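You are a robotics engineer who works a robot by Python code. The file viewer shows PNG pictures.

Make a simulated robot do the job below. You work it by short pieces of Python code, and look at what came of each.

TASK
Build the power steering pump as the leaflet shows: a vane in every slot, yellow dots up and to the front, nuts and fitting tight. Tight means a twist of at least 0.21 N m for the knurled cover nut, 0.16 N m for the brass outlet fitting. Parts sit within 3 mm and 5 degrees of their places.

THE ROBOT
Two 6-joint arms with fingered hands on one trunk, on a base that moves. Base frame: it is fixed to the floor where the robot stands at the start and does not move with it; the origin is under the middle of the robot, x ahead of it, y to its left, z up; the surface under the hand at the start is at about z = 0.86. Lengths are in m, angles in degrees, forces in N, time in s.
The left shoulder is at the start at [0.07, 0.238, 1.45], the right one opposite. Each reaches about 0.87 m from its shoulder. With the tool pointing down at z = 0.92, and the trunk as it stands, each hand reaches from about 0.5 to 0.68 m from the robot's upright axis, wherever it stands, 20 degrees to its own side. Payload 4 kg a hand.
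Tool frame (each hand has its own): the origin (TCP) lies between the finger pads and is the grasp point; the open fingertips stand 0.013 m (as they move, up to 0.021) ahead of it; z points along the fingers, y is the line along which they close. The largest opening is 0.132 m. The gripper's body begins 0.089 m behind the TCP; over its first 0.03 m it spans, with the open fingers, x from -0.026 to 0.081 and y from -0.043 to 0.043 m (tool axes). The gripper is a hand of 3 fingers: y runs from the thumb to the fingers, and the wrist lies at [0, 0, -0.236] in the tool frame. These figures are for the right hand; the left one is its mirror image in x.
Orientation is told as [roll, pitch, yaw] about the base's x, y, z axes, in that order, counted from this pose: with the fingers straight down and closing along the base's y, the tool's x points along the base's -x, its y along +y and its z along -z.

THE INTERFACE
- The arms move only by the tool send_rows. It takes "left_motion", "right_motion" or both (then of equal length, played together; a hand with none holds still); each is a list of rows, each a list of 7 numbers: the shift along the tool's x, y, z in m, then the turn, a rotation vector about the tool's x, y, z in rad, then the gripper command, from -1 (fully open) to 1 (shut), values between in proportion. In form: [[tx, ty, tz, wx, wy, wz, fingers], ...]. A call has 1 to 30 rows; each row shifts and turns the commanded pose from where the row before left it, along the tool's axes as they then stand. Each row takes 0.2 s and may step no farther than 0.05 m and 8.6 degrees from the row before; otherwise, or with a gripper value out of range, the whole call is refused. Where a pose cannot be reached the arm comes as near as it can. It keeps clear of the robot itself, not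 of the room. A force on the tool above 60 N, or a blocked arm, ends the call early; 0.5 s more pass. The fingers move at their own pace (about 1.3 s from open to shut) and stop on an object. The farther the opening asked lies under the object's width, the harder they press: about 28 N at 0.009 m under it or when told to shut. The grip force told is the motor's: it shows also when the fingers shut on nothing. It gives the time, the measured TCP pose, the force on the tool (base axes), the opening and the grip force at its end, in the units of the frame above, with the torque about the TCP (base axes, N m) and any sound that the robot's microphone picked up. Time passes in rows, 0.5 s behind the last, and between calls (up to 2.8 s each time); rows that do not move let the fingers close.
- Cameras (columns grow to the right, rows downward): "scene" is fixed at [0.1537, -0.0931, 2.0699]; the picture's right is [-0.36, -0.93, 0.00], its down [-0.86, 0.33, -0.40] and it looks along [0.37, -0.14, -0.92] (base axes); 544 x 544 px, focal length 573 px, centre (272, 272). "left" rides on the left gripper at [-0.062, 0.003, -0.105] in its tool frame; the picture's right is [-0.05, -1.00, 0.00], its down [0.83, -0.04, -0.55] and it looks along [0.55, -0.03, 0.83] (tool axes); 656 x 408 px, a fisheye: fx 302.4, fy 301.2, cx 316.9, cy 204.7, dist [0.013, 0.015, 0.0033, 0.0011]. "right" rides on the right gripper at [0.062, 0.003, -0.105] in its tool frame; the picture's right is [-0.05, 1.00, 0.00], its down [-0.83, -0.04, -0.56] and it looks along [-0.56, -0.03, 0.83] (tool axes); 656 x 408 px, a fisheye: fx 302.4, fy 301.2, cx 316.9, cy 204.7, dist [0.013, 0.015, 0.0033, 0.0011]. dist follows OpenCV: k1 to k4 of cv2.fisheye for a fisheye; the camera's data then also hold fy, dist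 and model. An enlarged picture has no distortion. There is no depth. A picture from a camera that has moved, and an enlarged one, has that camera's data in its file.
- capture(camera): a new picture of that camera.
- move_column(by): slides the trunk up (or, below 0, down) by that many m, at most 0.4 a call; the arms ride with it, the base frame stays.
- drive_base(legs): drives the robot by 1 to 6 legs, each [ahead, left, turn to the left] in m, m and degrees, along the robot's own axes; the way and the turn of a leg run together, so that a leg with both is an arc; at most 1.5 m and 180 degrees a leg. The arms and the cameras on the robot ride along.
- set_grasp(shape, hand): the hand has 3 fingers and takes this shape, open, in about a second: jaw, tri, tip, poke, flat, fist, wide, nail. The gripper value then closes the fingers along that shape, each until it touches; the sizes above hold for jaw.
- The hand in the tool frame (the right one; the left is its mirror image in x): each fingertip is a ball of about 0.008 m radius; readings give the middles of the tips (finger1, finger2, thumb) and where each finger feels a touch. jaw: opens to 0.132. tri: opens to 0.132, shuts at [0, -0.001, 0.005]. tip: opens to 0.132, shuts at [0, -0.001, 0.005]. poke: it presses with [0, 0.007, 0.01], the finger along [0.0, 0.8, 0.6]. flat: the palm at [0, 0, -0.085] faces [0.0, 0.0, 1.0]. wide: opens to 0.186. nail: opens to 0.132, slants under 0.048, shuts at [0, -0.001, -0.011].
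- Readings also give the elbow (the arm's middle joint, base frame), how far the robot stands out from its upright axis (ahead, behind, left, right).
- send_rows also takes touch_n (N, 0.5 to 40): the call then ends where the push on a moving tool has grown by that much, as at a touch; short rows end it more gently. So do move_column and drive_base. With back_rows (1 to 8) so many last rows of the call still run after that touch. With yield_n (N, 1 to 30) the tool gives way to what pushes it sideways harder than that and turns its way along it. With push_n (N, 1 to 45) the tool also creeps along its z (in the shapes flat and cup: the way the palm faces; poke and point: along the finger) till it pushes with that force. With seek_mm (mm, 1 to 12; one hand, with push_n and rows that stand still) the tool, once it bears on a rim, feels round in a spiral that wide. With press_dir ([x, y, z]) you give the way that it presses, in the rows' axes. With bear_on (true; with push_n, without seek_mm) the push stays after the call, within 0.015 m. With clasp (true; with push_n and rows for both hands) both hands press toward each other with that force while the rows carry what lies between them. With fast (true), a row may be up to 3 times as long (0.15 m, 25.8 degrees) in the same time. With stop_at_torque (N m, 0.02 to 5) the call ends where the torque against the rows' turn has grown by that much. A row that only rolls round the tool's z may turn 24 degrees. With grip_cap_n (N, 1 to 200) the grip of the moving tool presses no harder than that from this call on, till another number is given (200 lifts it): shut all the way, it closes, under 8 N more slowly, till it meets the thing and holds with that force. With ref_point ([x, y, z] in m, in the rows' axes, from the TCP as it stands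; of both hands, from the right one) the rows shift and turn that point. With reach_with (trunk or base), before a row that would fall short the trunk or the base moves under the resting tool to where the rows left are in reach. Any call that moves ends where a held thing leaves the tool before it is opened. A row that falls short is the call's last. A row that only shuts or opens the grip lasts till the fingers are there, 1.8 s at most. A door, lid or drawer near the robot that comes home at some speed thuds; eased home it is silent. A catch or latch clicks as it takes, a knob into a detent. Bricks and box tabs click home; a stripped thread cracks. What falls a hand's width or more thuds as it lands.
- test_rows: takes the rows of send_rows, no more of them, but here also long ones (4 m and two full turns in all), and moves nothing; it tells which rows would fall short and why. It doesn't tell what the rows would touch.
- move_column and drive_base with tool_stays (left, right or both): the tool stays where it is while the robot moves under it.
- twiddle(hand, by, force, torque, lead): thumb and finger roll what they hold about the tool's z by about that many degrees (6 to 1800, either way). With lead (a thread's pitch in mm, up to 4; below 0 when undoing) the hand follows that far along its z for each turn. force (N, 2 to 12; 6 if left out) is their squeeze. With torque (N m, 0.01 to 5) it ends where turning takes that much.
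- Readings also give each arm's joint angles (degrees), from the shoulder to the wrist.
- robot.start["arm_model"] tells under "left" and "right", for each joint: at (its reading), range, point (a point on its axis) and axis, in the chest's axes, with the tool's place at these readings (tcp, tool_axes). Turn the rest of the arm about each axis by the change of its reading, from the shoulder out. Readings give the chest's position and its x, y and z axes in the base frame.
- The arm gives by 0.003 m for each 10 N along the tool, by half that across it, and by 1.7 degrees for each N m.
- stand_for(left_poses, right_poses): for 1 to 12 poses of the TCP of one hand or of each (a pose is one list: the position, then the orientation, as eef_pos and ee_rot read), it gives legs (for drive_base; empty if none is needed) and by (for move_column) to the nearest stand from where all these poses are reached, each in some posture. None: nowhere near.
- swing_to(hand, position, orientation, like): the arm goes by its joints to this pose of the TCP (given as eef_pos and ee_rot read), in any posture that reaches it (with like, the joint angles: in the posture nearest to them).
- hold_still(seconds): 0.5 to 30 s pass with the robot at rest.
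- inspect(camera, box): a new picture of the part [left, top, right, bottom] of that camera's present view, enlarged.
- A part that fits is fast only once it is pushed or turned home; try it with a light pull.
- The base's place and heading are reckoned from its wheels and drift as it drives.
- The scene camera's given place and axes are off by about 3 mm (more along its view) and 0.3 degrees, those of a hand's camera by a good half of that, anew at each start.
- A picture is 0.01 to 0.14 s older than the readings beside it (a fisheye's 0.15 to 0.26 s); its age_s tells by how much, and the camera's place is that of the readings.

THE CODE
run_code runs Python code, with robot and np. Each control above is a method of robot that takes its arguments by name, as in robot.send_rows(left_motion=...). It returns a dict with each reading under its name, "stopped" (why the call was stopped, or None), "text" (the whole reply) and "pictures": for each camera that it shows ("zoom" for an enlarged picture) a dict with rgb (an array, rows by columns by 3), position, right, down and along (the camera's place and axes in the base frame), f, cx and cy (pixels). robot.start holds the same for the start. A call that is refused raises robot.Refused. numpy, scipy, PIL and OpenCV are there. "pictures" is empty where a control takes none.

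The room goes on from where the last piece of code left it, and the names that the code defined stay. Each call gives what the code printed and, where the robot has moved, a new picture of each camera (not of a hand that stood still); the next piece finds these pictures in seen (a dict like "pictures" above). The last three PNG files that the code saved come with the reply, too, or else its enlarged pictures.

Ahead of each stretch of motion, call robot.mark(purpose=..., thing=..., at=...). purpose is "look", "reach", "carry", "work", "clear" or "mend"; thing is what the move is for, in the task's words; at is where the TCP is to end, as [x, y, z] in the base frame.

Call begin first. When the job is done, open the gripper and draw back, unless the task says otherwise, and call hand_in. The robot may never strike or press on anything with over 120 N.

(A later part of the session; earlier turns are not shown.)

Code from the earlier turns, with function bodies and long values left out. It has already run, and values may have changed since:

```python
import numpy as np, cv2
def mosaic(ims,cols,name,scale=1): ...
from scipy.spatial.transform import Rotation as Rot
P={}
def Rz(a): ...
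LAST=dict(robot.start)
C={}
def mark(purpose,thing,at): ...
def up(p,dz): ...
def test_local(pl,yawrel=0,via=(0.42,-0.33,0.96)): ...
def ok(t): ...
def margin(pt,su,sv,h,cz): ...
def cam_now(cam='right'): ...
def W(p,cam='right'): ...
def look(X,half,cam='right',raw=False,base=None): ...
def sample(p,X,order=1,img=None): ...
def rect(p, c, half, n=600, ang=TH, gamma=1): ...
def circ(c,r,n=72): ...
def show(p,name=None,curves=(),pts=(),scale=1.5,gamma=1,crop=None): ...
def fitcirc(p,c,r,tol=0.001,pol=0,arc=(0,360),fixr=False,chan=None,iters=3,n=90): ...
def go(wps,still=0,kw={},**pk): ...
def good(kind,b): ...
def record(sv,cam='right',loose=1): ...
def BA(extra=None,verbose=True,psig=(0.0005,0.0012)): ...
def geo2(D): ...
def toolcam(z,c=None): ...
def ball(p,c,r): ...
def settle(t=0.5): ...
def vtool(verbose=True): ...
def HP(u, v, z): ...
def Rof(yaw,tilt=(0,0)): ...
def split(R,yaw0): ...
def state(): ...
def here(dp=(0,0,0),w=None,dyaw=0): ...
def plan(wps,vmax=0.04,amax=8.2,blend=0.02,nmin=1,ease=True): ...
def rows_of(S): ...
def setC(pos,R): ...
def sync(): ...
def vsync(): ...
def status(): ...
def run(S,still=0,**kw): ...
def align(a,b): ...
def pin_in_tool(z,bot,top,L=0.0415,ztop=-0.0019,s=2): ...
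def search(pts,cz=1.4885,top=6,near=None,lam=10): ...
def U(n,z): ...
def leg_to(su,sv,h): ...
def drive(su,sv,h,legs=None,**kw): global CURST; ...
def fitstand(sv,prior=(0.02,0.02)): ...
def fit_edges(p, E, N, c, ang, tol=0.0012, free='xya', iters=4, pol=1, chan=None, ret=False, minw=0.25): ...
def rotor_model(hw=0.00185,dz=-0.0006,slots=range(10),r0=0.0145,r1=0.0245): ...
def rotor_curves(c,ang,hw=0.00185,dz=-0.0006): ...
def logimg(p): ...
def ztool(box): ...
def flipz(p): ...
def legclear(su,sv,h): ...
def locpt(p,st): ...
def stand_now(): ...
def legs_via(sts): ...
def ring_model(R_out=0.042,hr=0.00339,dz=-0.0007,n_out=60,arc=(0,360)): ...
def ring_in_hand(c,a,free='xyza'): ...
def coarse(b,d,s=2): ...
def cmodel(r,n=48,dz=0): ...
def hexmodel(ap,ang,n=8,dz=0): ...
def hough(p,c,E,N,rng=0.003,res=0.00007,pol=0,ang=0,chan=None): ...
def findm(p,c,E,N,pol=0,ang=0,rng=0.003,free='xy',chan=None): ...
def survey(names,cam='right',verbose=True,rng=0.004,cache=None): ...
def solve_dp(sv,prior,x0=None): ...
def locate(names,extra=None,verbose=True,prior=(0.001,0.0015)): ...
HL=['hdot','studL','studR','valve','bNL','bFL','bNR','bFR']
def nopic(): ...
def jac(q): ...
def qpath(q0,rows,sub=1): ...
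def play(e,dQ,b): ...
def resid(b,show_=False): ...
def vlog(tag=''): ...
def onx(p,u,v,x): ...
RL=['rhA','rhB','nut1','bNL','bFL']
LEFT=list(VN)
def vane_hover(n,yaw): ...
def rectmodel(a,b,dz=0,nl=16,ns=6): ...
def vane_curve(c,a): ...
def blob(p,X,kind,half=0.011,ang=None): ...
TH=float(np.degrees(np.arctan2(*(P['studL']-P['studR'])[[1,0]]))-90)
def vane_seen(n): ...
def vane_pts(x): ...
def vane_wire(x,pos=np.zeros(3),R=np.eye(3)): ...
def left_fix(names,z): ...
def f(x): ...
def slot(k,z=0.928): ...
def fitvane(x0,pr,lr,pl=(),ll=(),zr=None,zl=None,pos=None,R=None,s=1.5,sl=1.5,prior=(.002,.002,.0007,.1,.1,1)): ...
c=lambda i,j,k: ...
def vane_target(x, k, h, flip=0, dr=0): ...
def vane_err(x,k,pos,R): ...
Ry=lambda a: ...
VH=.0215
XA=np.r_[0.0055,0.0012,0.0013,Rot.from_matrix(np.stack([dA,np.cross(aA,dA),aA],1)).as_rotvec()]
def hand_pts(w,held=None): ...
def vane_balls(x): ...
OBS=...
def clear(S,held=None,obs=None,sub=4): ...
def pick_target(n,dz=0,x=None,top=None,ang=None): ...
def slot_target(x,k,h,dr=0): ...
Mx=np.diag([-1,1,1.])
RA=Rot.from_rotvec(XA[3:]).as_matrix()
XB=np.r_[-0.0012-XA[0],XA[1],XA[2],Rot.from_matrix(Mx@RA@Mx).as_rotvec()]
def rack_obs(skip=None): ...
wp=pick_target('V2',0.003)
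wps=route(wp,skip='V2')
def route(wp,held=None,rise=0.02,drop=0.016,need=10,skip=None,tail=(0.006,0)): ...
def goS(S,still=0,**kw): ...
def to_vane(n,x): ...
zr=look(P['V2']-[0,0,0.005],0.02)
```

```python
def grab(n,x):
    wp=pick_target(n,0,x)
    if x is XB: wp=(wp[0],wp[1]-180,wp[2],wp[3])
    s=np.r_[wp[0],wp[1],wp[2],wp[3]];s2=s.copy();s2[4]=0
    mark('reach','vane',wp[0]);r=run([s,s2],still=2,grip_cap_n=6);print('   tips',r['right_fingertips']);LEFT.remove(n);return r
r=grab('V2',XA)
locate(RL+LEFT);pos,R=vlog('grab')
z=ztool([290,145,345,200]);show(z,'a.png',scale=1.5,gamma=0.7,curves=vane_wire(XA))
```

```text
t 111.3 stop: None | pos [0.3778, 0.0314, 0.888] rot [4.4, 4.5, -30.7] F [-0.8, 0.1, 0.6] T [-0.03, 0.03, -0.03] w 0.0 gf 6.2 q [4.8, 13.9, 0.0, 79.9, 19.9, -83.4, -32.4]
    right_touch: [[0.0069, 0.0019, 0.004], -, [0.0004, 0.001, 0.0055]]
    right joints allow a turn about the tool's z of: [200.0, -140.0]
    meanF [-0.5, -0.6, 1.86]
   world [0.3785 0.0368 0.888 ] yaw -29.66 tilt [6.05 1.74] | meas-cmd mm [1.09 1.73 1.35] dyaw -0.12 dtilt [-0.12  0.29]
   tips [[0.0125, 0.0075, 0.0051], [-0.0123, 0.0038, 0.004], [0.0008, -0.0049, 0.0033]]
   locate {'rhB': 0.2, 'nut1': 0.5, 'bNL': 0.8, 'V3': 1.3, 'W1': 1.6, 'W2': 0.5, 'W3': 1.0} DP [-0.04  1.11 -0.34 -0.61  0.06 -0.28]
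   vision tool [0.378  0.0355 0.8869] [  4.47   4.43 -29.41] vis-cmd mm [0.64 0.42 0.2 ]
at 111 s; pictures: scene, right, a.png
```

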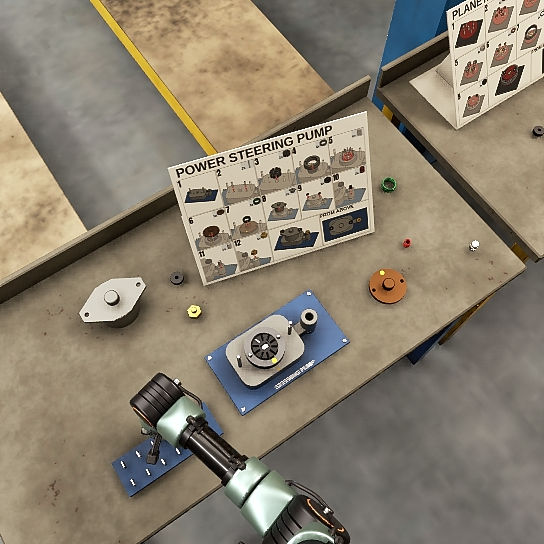

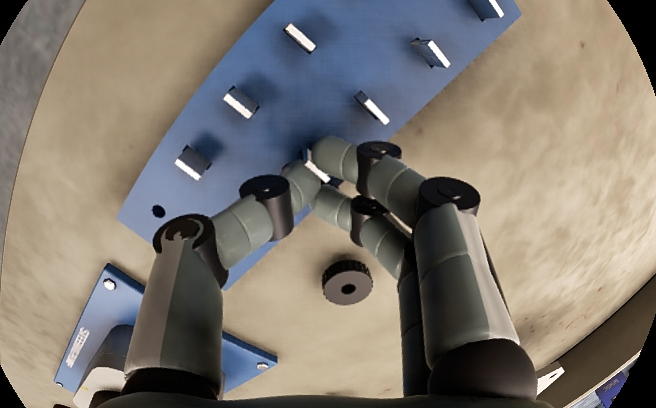

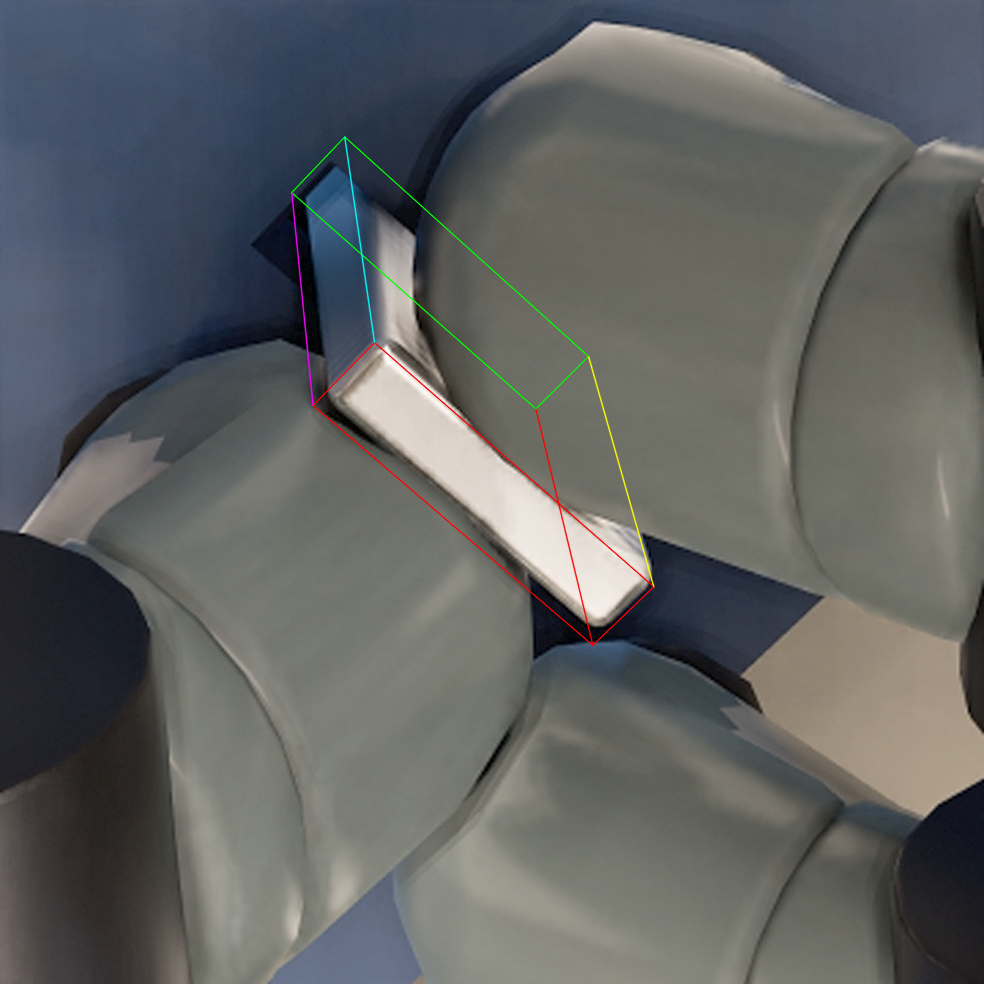

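```python
def route2(wp,head=(0.005,0.013),**k):
    s0=state();H=[s0+[0,0,h,0,0,0,0] for h in head];keep=C['p'].copy();C['p']=H[-1][:3].copy()
    try: S=route(wp,**k)
    finally: C['p']=keep
    return np.r_[H,S]
FL={0:0,1:0,2:0,3:0,5:0,6:1,7:1,4:1,9:0}
def slot_target(x,k,h,dr=0):
    wp=vane_target(x,k,h,flip=FL[k],dr=dr);return (wp[0],(wp[1]+30+180)%360-180-30,None,wp[3])
def to_slot(k,x,h=0.005):
    wp=slot_target(x,k,h);S=route2(wp,held=vane_balls(x),rise=0.03,drop=0.006,tail=(0,))
    mark('carry','vane',wp[0]);goS(S,still=2)
    locate(HL+['rdot2']);return vlog('slot%d'%k)
pos,R=to_slot(2,XA);print(LAST['right_fingertips'])
z=ztool([290,145,345,200]);show(z,'a.png',scale=1.5,gamma=0.7,curves=vane_wire(XA));show(z,'b.png',scale=1.5,gamma=0.7)
vane_err(XA,2,pos,R)
```

```text
route (-60, 62, 0.97) 10 rows {'studL': 10.3, 'studR': 43.1} {'ring': 27.7, 'pinL': 32.7, 'pinR': 69.6, 'hs': 38.4} rack 16.0
t 114.4 stop: None | pos [0.4367, -0.2126, 0.956] rot [4.8, 4.2, -48.8] F [0.7, -0.1, 0.3] T [-0.01, 0.0, -0.03] w 0.0 gf 3.1 q [-9.5, 53.7, 0.0, 78.6, 61.7, -70.7, -22.6]
    right_touch: [[0.0067, 0.0018, 0.004], -, [0.0025, -0.0001, 0.0037]]
    right joints allow a turn about the tool's z of: [190.0, -150.0]
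    meanF [0.11, 0.17, -0.01]
   world [ 0.4425 -0.2059  0.956 ] yaw -47.76 tilt [ 6.34 -0.72] | meas-cmd mm [-0.69  0.92  0.72] dyaw -0.20 dtilt [ 0.02 -0.19]
   locate {'hdot': 0.9, 'studL': 0.5, 'studR': 0.8, 'valve': 1.0, 'bFR': 0.8, 'rdot2': 1.7} DP [-0.27  0.23 -0.02  0.3   0.36 -0.98]
   vision tool [ 0.4421 -0.2057  0.9551] [  4.89   4.23 -47.47] vis-cmd mm [-1.15  1.18 -0.22]
[[0.0125, 0.0075, 0.0051], [-0.0117, 0.004, 0.005], [-0.0001, -0.0058, 0.0032]]
   slot 2: bottom (radial,across,up) mm [ 1.16 -1.13  4.78] lean deg [-0.2 -0.1] yaw err -0.1
at 114 s; pictures: scene, right, a.png, b.png
```

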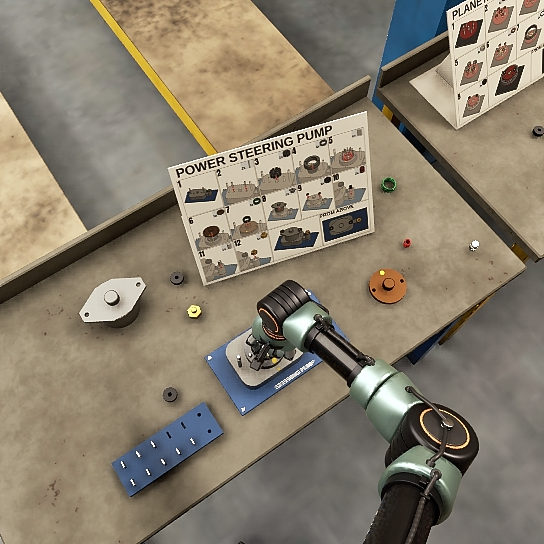

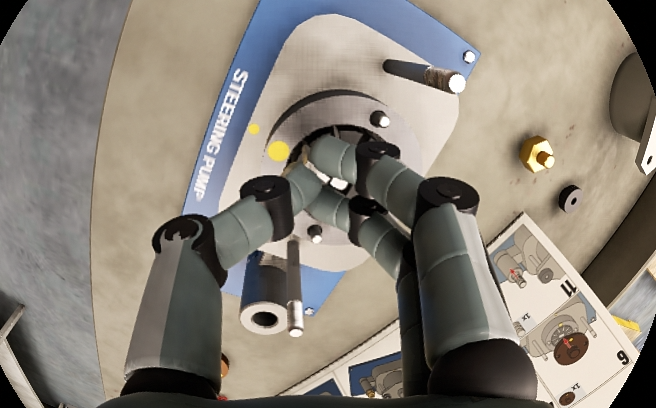

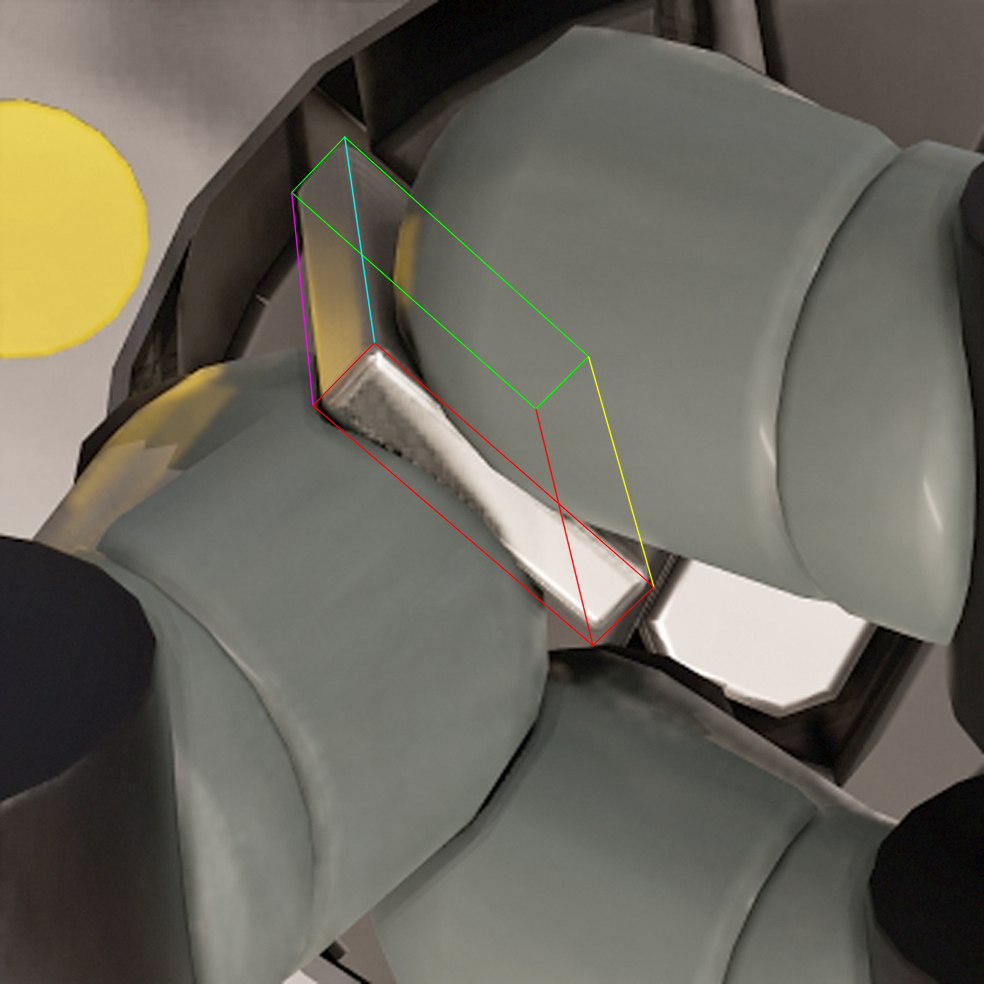

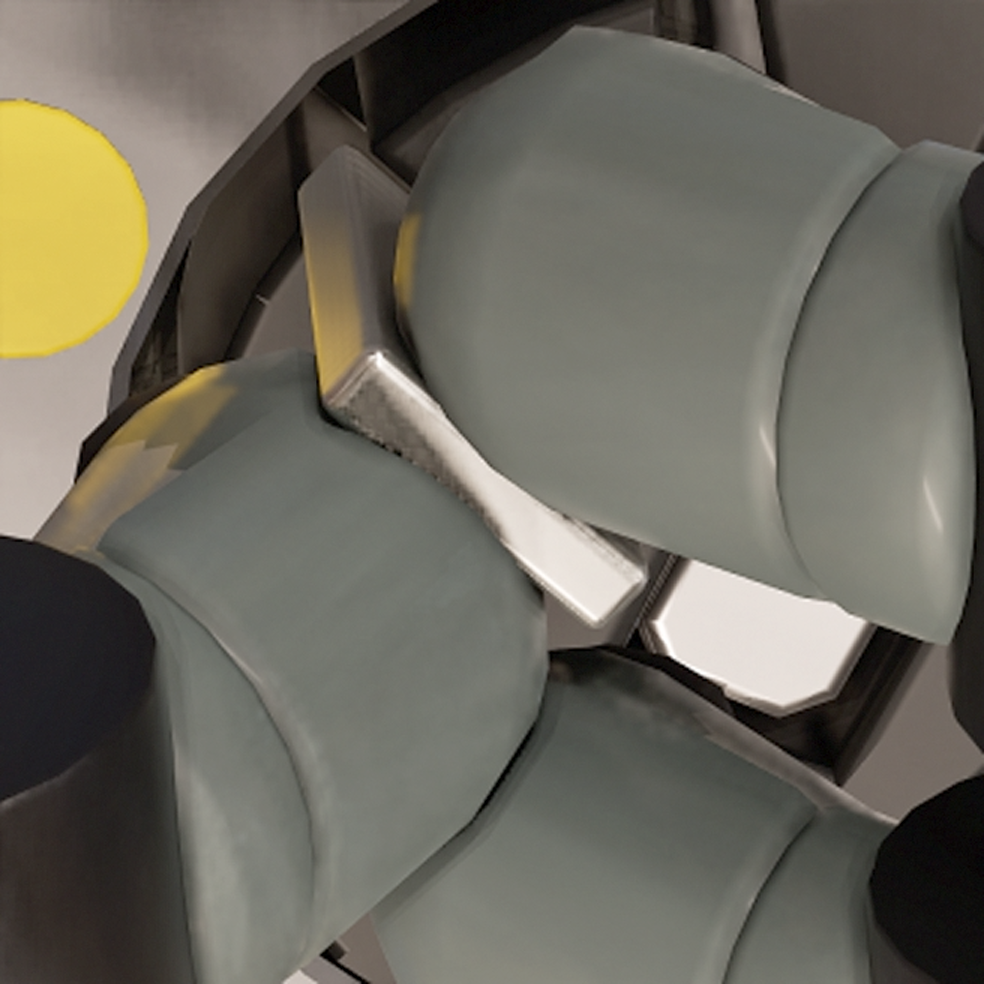

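```python
def insert(k,x,depth=0.006,dr=0,hs=(0.003,0.0005,-0.003)):
    S=[]
    for h in list(hs)+[-depth]:
        wp=slot_target(x,k,h,dr);S.append(np.r_[wp[0],wp[1],0,wp[3]])
    mark('carry','vane',S[-1][:3]);r=run(S,still=2,touch_n=2.0)
    locate(HL+['rdot2']);pos,R=vlog('in%d'%k);vane_err(x,k,pos,R);return r
def vpic(x,name='a.png',box=(290,145,345,200)):
    z=ztool(list(box));mosaic([show(z,scale=1.1,gamma=0.7,curves=vane_wire(x)),show(z,scale=1.1,gamma=0.7)],2,name);return z
r=insert(2,XA);z=vpic(XA)
```

```text
t 115.8 stop: None | pos [0.438, -0.2142, 0.9457] rot [4.8, 4.2, -48.8] F [-1.7, -0.1, 0.1] T [0.01, -0.03, -0.02] w 0.0 gf 2.8 q [-8.2, 51.8, 0.0, 76.2, 60.2, -70.5, -24.4]
    right_touch: [[0.0069, 0.0018, 0.0034], -, [0.0018, -0.0003, 0.0043]]
    right joints allow a turn about the tool's z of: [190.0, -140.0]
    meanF [-0.35, -0.51, -0.4]
   world [ 0.4439 -0.2075  0.9457] yaw -47.76 tilt [ 6.34 -0.72] | meas-cmd mm [ 0.64 -0.65  1.42] dyaw -0.20 dtilt [ 0.02 -0.19]
   locate {'hdot': 0.8, 'studL': 0.5, 'studR': 0.7, 'valve': 0.8, 'bFR': 1.0, 'rdot2': 1.7} DP [-0.08 -0.75  0.1   1.22  0.8  -1.6 ]
   vision tool [ 0.4429 -0.2072  0.9434] [  4.87   4.24 -47.5 ] vis-cmd mm [-0.29 -0.36 -0.9 ]
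   slot 2: bottom (radial,across,up) mm [ 0.18  0.33 -6.91] lean deg [-0.2 -0.1] yaw err -0.1
at 116 s; pictures: scene, right, a.png
```

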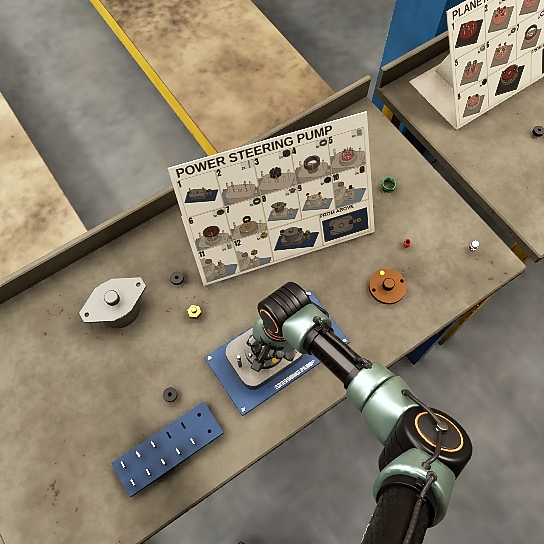

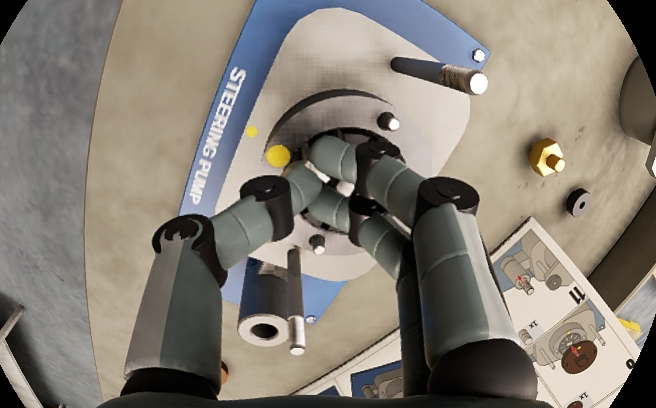

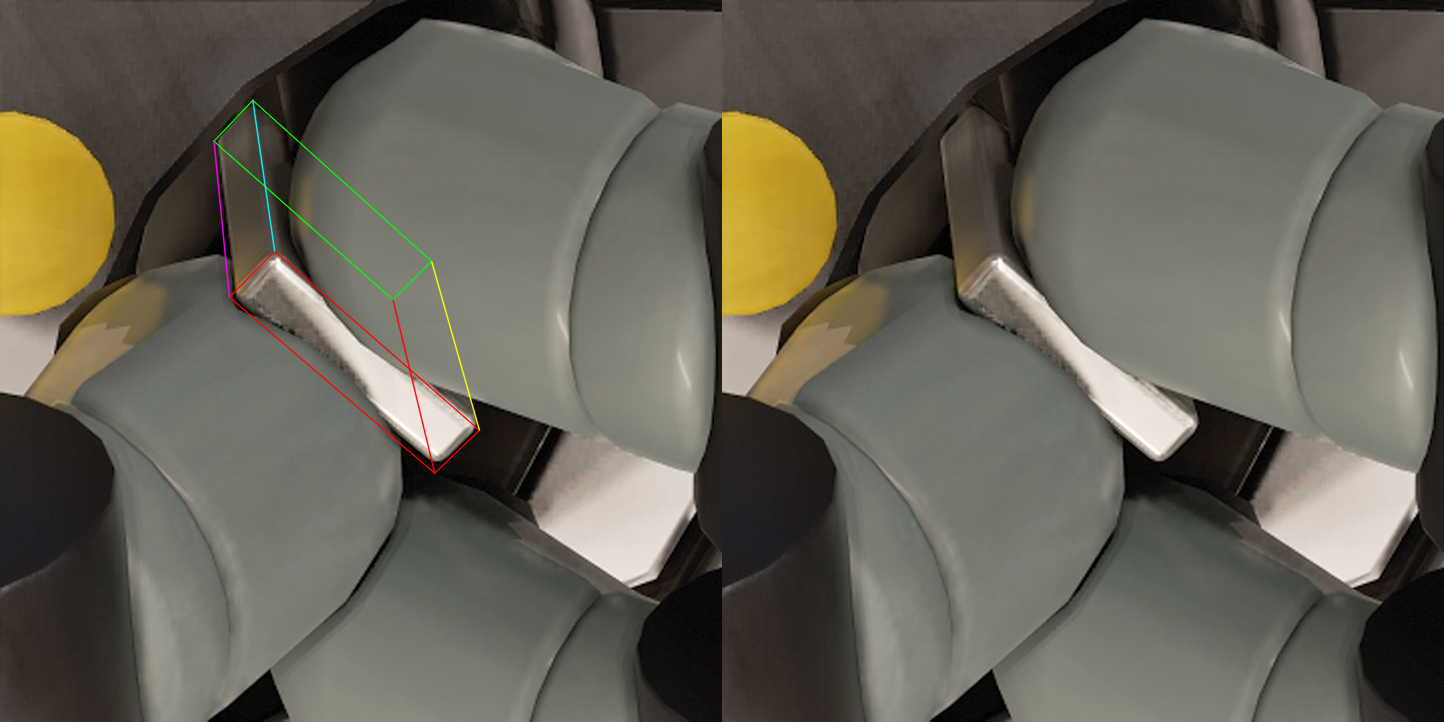

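```python
def release():
    mark('clear','vane',C['p']+[0,0,0.001]);r=run([here((0,0,0.001),w=0.008)],still=1)
    return show(ztool([285,135,365,215]),scale=1.0,gamma=0.6)
im1=release()
pos,R=to_vane('V3',XA)
zr=look(P['V3']-[0,0,0.005],0.02);im2=show(zr,curves=[vane_curve(P['V3'],TH)],scale=1,gamma=0.7)
im3=show(look(P['rot'],0.05,'scene'),scale=1.2)
mosaic([im1,im2,im3],3,'a.png')
```

```text
t 116.7 stop: None | pos [0.4385, -0.2152, 0.9464] rot [4.9, 4.1, -48.8] F [0.6, -0.4, 0.3] T [0.01, -0.01, 0.0] w 0.0054 gf 0.1 q [-8.3, 52.0, 0.0, 76.3, 60.4, -70.5, -24.3]
    right joints allow a turn about the tool's z of: [190.0, -140.0]
   world [ 0.4444 -0.2085  0.9464] yaw -47.76 tilt [ 6.33 -0.86] | meas-cmd mm [ 1.46 -1.28  2.02] dyaw -0.08 dtilt [-0.08 -0.13]
   route (-75, 62, 0.955) 12 rows {'studL': 11.2, 'studR': 44.4} {'ring': 17.5, 'pinL': 26.3, 'pinR': 62.2, 'hs': 30.3} rack 9.2
t 119.6 stop: None | pos [0.3699, 0.0633, 0.8919] rot [4.4, 4.4, -30.4] F [-0.2, -0.7, 0.5] T [-0.02, -0.02, -0.01] w 0.009 gf 0.0 q [6.1, 9.3, 0.0, 80.2, 15.4, -84.7, -31.7]
    right joints allow a turn about the tool's z of: [200.0, -140.0]
    meanF [0.27, 0.09, 0.32]
   world [0.3699 0.0685 0.8919] yaw -29.35 tilt [5.99 1.69] | meas-cmd mm [0.29 0.36 2.24] dyaw 0.19 dtilt [-0.18  0.23]
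   locate {'nut1': 0.7, 'bNL': 0.7, 'V4': 0.9, 'V5': 0.5, 'W2': 0.9, 'W3': 0.4, 'W4': 1.3} DP [-0.31  0.93 -0.85  0.16  1.35  1.29]
   vision tool [0.3691 0.0673 0.8903] [  4.47   4.49 -29.11] vis-cmd mm [-0.54 -0.86  0.69]
at 120 s; pictures: scene, right, a.png
```

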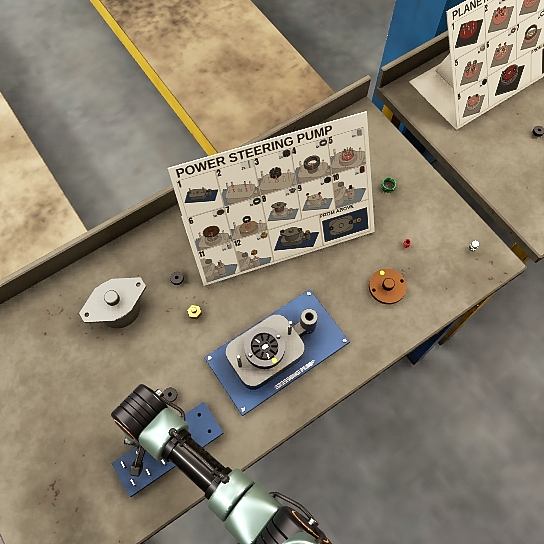

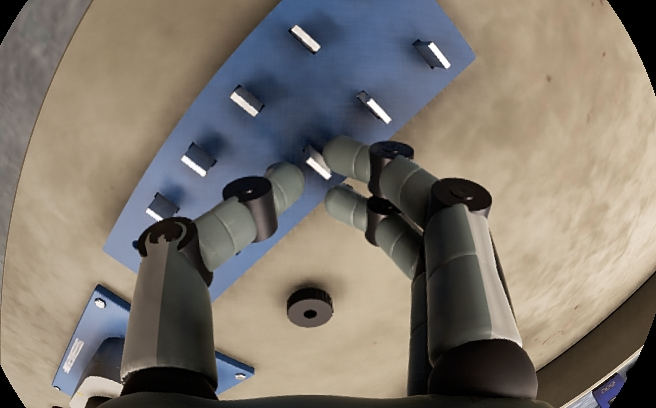

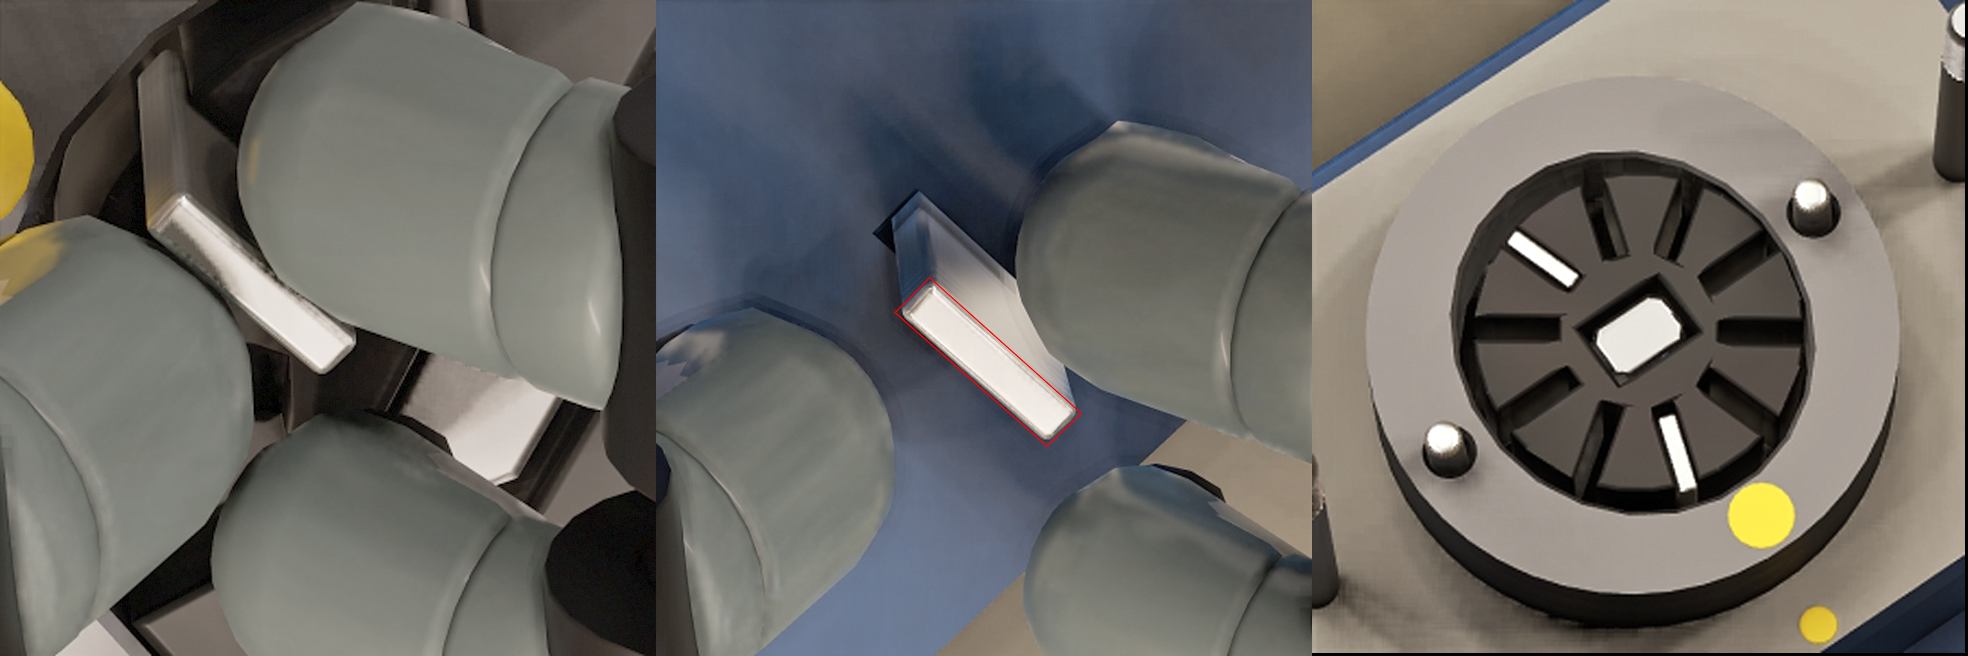

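```python
def release():
    mark('clear','vane',C['p']+[0,0,0.001]);r=run([here((0,0,0.001),w=0.008)],still=2)
    return show(ztool([285,135,365,215]),scale=1.0,gamma=0.6)
def fetch(n,k,x):
    r=grab(n,x)
    tc=r['right_touch'] if 'right_touch' in r else None
    if not (0.002<LAST['right_fingertips'][0 if x is XA else 1][1]-LAST['right_fingertips'][2][1]-0.0075): print('CHECK GRIP')
    pos,R=to_slot(k,x);print(LAST['right_fingertips']);z=vpic(x,box=(290,145,345,200) if x is XA else (298,160,353,215));vane_err(x,k,pos,R);return pos,R,z
pos,R,z=fetch('V3',3,XA)
```

```text
t 121.1 stop: None | pos [0.3697, 0.063, 0.8879] rot [4.4, 4.4, -30.4] F [0.1, 0.5, 0.9] T [0.01, 0.03, 0.01] w 0.0 gf 5.1 q [6.2, 9.2, 0.0, 79.4, 15.2, -84.1, -31.8]
    right_touch: [[0.0073, -0.0002, 0.0046], -, [0.003, -0.0012, 0.004]]
    right joints allow a turn about the tool's z of: [200.0, -140.0]
    meanF [-0.01, -0.19, 0.33]
   world [0.3697 0.0682 0.8879] yaw -29.35 tilt [5.99 1.69] | meas-cmd mm [0.09 0.06 1.24] dyaw 0.19 dtilt [-0.18  0.23]
   tips [[0.0119, 0.0064, 0.0053], [-0.0115, 0.0045, 0.0038], [-0.0002, -0.0053, 0.0032]]
   route (-60, 62, 0.97) 11 rows {'studL': 10.2, 'studR': 17.7} {'ring': 24.0, 'pinL': 29.3, 'pinR': 66.1, 'hs': 39.9} rack 16.2
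t 124.3 stop: None | pos [0.4438, -0.224, 0.9561] rot [4.7, 4.1, -12.8] F [-0.6, 0.6, -0.4] T [-0.01, 0.01, 0.01] w 0.0 gf 5.5 q [-3.5, 51.7, 0.0, 72.0, 60.3, -76.8, -63.2]
    right_touch: [[0.0067, 0.0007, 0.0041], -, [0.0032, -0.0008, 0.004]]
    right joints allow a turn about the tool's z of: [230.0, -100.0]
    meanF [0.0, 0.29, 0.01]
   world [ 0.4499 -0.2172  0.9561] yaw -11.75 tilt [5.43 3.06] | meas-cmd mm [ 0.99 -0.48  0.82] dyaw -0.19 dtilt [ 0.01 -0.22]
   locate {'hdot': 0.4, 'studL': 0.5, 'studR': 0.5, 'bNR': 0.5, 'rdot2': 2.9} DP [-0.88 -0.75  0.8   0.05  1.18 -1.72]
   vision tool [ 0.4486 -0.2172  0.9551] [  4.9    4.11 -11.48] vis-cmd mm [-0.23 -0.48 -0.15]
[[0.0125, 0.005, 0.0054], [-0.0115, 0.0045, 0.0038], [-0.0002, -0.0053, 0.0032]]
   slot 3: bottom (radial,across,up) mm [0.32 0.26 4.84] lean deg [-0.3 -0.1] yaw err -0.1
at 124 s; pictures: scene, right, a.png
```

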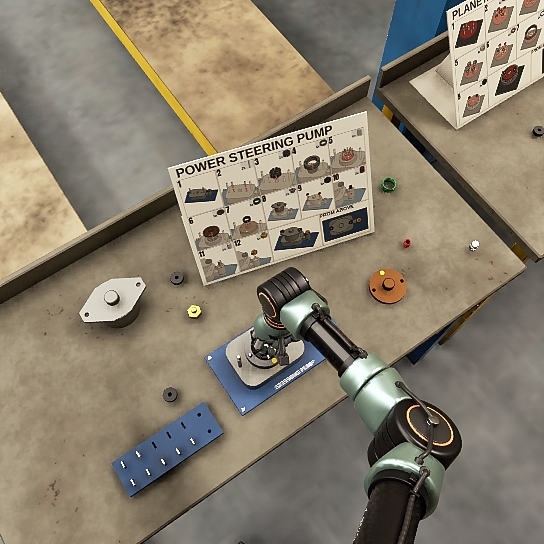

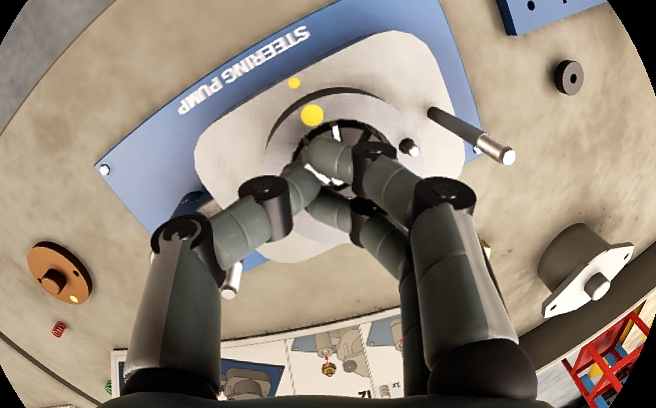

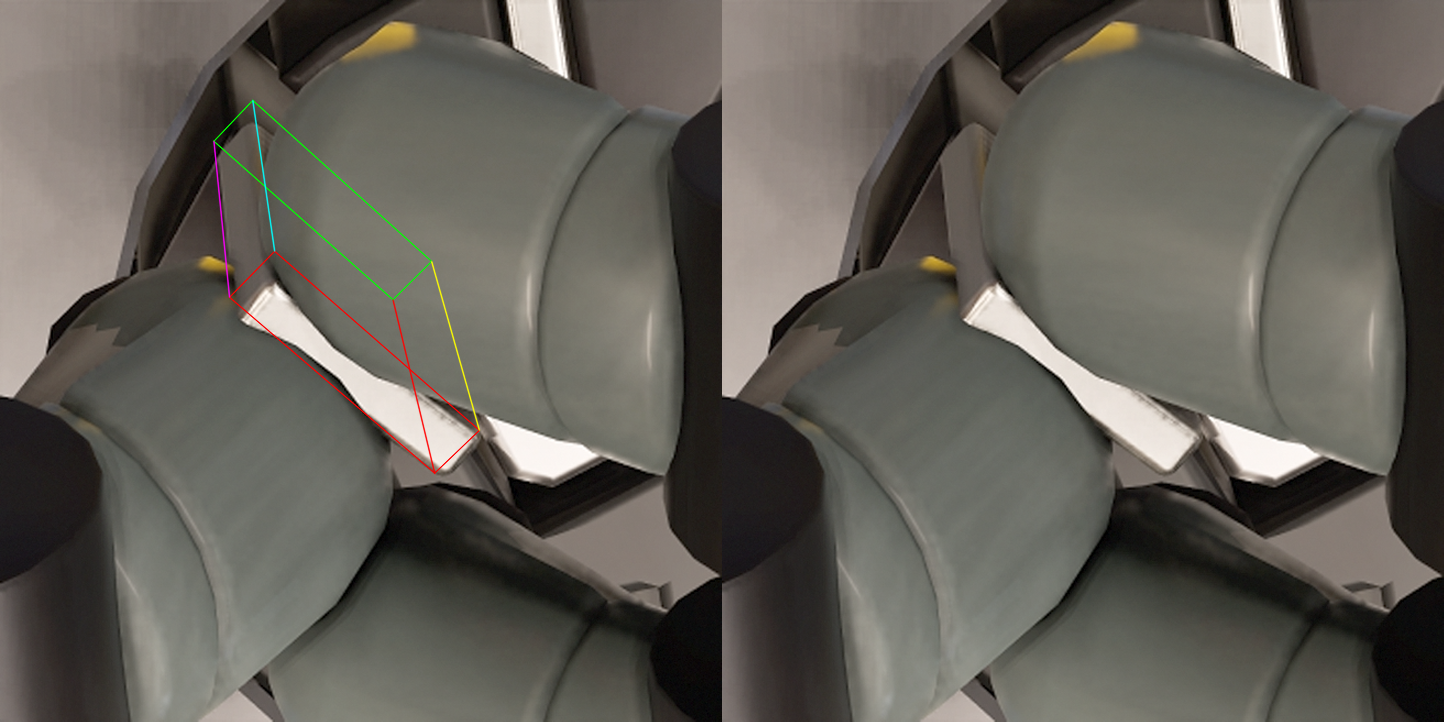

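```python
CF={'n-':[6.15,-1.2,.15],'n+':[6.15,1.2,.15],'f+':[-6.15,1.2,.15],'f-':[-6.15,-1.2,.15],'b-':[6.25,-1.3,21.1],'b+':[6.25,1.3,21.1]}
def fitA(z,px,x0=None,s=1.1,off=722):
    x0=XA if x0 is None else x0
    x,_=fitvane(x0,[(np.array(CF[k])/1000,(q[0]-off,q[1])) for k,q in px.items()],[],zr=z,s=s,prior=(.002,.002,.00015,.1,.1,.3));return x
_=fitA(z,{'n-':(961,297),'n+':(998,257),'f+':(1195,424),'f-':(1159,461),'b-':(942,143),'b+':(972,108)})
x3=fitA(z,{'n-':(964,320),'n+':(996,285),'f+':(1202,436),'f-':(1170,472),'b-':(941,151),'b+':(973,124)})
print(vane_pts(XA)([0,0,VH]))
vane_err(x3,3,pos,R);z=vpic(x3)
```

```text
top [5.68 1.27 1.4 ] bot [ 3.93 -0.53 22.75] yaw -43.8 axis [-4.7 -4.8] dpos [0. 0. 0.] res [-0.7 -1.  -0.9 -0.2  1.1  1.1  0.8  0.7 -1.5  0.5  1.1 -0.9]
top [4.72 1.44 1.42] bot [ 3.56 -0.35 22.81] yaw -46.6 axis [-3.1 -4.8] dpos [0. 0. 0.] res [-1.4  0.8  0.1 -2.1  1.5  0.6  0.   1.4 -0.2  3.2 -0.1 -3.7]
[ 0.0039 -0.0005  0.0227]
   slot 3: bottom (radial,across,up) mm [-0.05  0.33  4.69] lean deg [ 0.7 -0.8] yaw err 3.9
at 124 s; pictures: a.png
```

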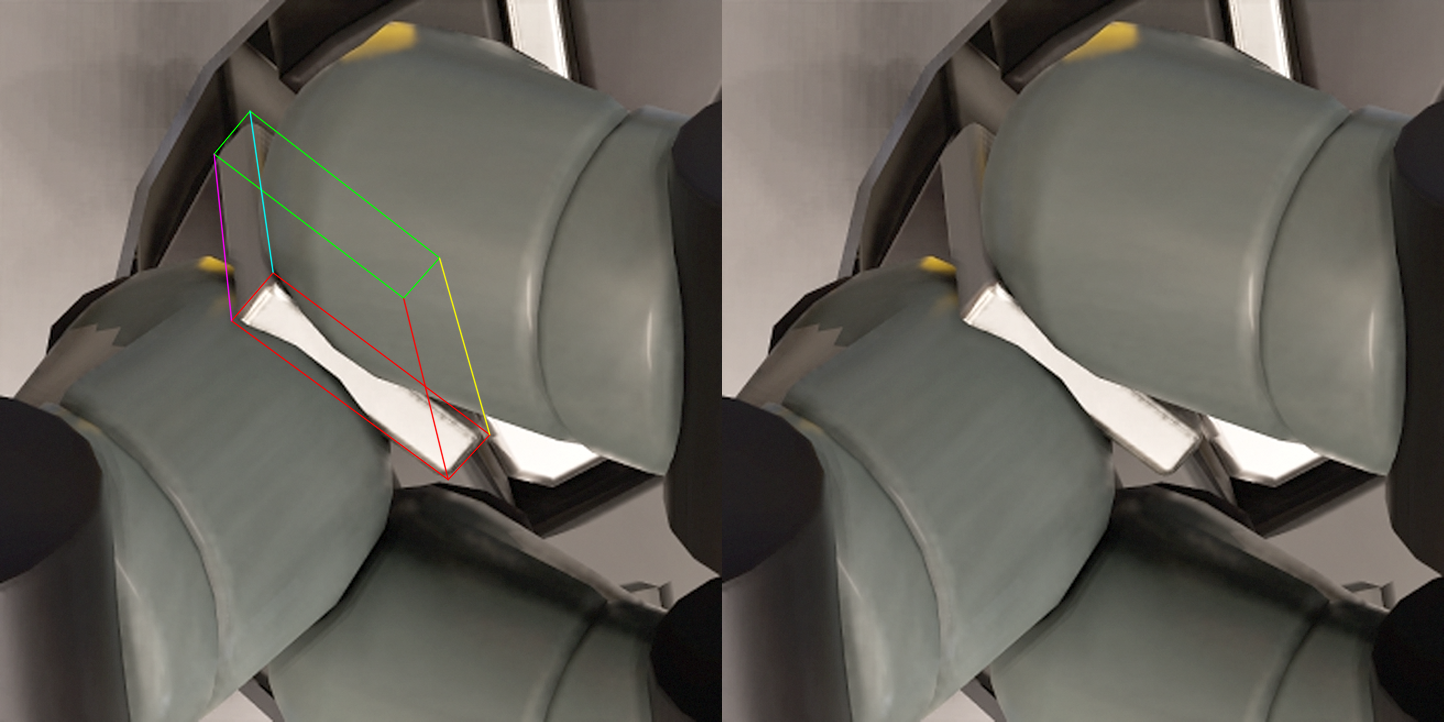

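```python
def finish(k,x,nxt,xn,depth=0.006,dr=0):
    r=insert(k,x,depth,dr);z=ztool([290,145,345,200] if x[0]>0 else [298,160,353,215]);im0=show(z,scale=1,gamma=0.7,curves=vane_wire(x))
    F=np.array(r.get('right_mean force',r['right_ft_force']))
    if r['stopped'] or F[2]>2.0:
        mosaic([im0,show(z,scale=1,gamma=0.7)],2,'a.png');print('NOT IN?');return False
    im1=release();ims=[im0,im1]
    if nxt:
        to_vane(nxt,xn);zr=look(P[nxt]-[0,0,0.005],0.02);ims+=[show(zr,curves=[vane_curve(P[nxt],TH)],scale=1,gamma=0.7),show(look(P['rot'],0.05,'scene'),scale=1.2)]
    mosaic(ims,2,'a.png');return True
finish(3,x3,'V4',XA)
```

```text
t 125.9 stop: None | pos [0.4423, -0.223, 0.9451] rot [4.6, 3.3, -16.5] F [0.1, 0.5, -0.2] T [0.01, -0.04, -0.01] w 0.0 gf 5.9 q [-4.3, 50.8, 0.0, 71.8, 59.1, -74.6, -59.8]
    right_touch: [[0.0064, 0.0008, 0.004], -, [0.0032, -0.0013, 0.0035]]
    right joints allow a turn about the tool's z of: [230.0, -110.0]
    meanF [0.21, -0.02, -0.29]
   world [ 0.4483 -0.2162  0.9451] yaw -15.42 tilt [5.31 1.96] | meas-cmd mm [0.47 0.87 0.56] dyaw 0.05 dtilt [-0.12  0.25]
   locate {'hdot': 1.0, 'studL': 0.3, 'studR': 0.5, 'bNR': 0.1, 'rdot2': 2.6} DP [-0.92 -1.08  0.27  0.01  0.02 -0.67]
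   vision tool [ 0.4471 -0.2168  0.9448] [  4.67   3.22 -15.01] vis-cmd mm [-0.76  0.31  0.22]
   slot 3: bottom (radial,across,up) mm [ 0.57 -0.65 -5.77] lean deg [ 0.2 -0. ] yaw err 0.3
t 127.0 stop: None | pos [0.4422, -0.2246, 0.9475] rot [4.6, 3.3, -16.5] F [-0.1, 0.2, -0.5] T [0.01, 0.04, -0.01] w 0.0072 gf 0.0 q [-4.5, 51.0, 0.0, 72.2, 59.3, -74.7, -59.5]
    right joints allow a turn about the tool's z of: [230.0, -110.0]
    meanF [-0.04, -0.19, 0.23]
   world [ 0.4483 -0.2178  0.9475] yaw -15.42 tilt [5.31 1.96] | meas-cmd mm [ 1.16 -1.05  1.74] dyaw -0.28 dtilt [-0.04  0.07]
   route (-60, 30, 0.955) 13 rows {'studL': 11.0, 'studR': 21.6} {'ring': 15.8, 'pinL': 25.8, 'pinR': 58.4, 'hs': 26.7} rack 9.3
t 130.3 stop: None | pos [0.3641, 0.0972, 0.8914] rot [4.7, 4.1, -30.7] F [-0.3, 0.8, 0.5] T [-0.02, -0.05, 0.02] w 0.0069 gf 0.0 q [7.9, 4.6, 0.0, 78.6, 10.6, -84.4, -30.6]
    right joints allow a turn about the tool's z of: [200.0, -140.0]
    meanF [0.26, -0.3, -0.22]
   world [0.3634 0.1023 0.8914] yaw -29.65 tilt [6.11 1.25] | meas-cmd mm [1.52 1.03 1.7 ] dyaw -0.11 dtilt [-0.06 -0.21]
   locate {'rhB': 0.7, 'nut1': 0.9, 'V5': 1.4, 'W1': 0.1, 'W3': 0.2, 'W4': 0.4, 'W5': 0.7} DP [-1.23  0.1   0.21 -0.9   0.89 -0.2 ]
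   vision tool [0.3634 0.1019 0.8897] [  4.83   4.3  -29.46] vis-cmd mm [ 1.53  0.65 -0.06]
at 130 s; pictures: scene, right, a.png
```

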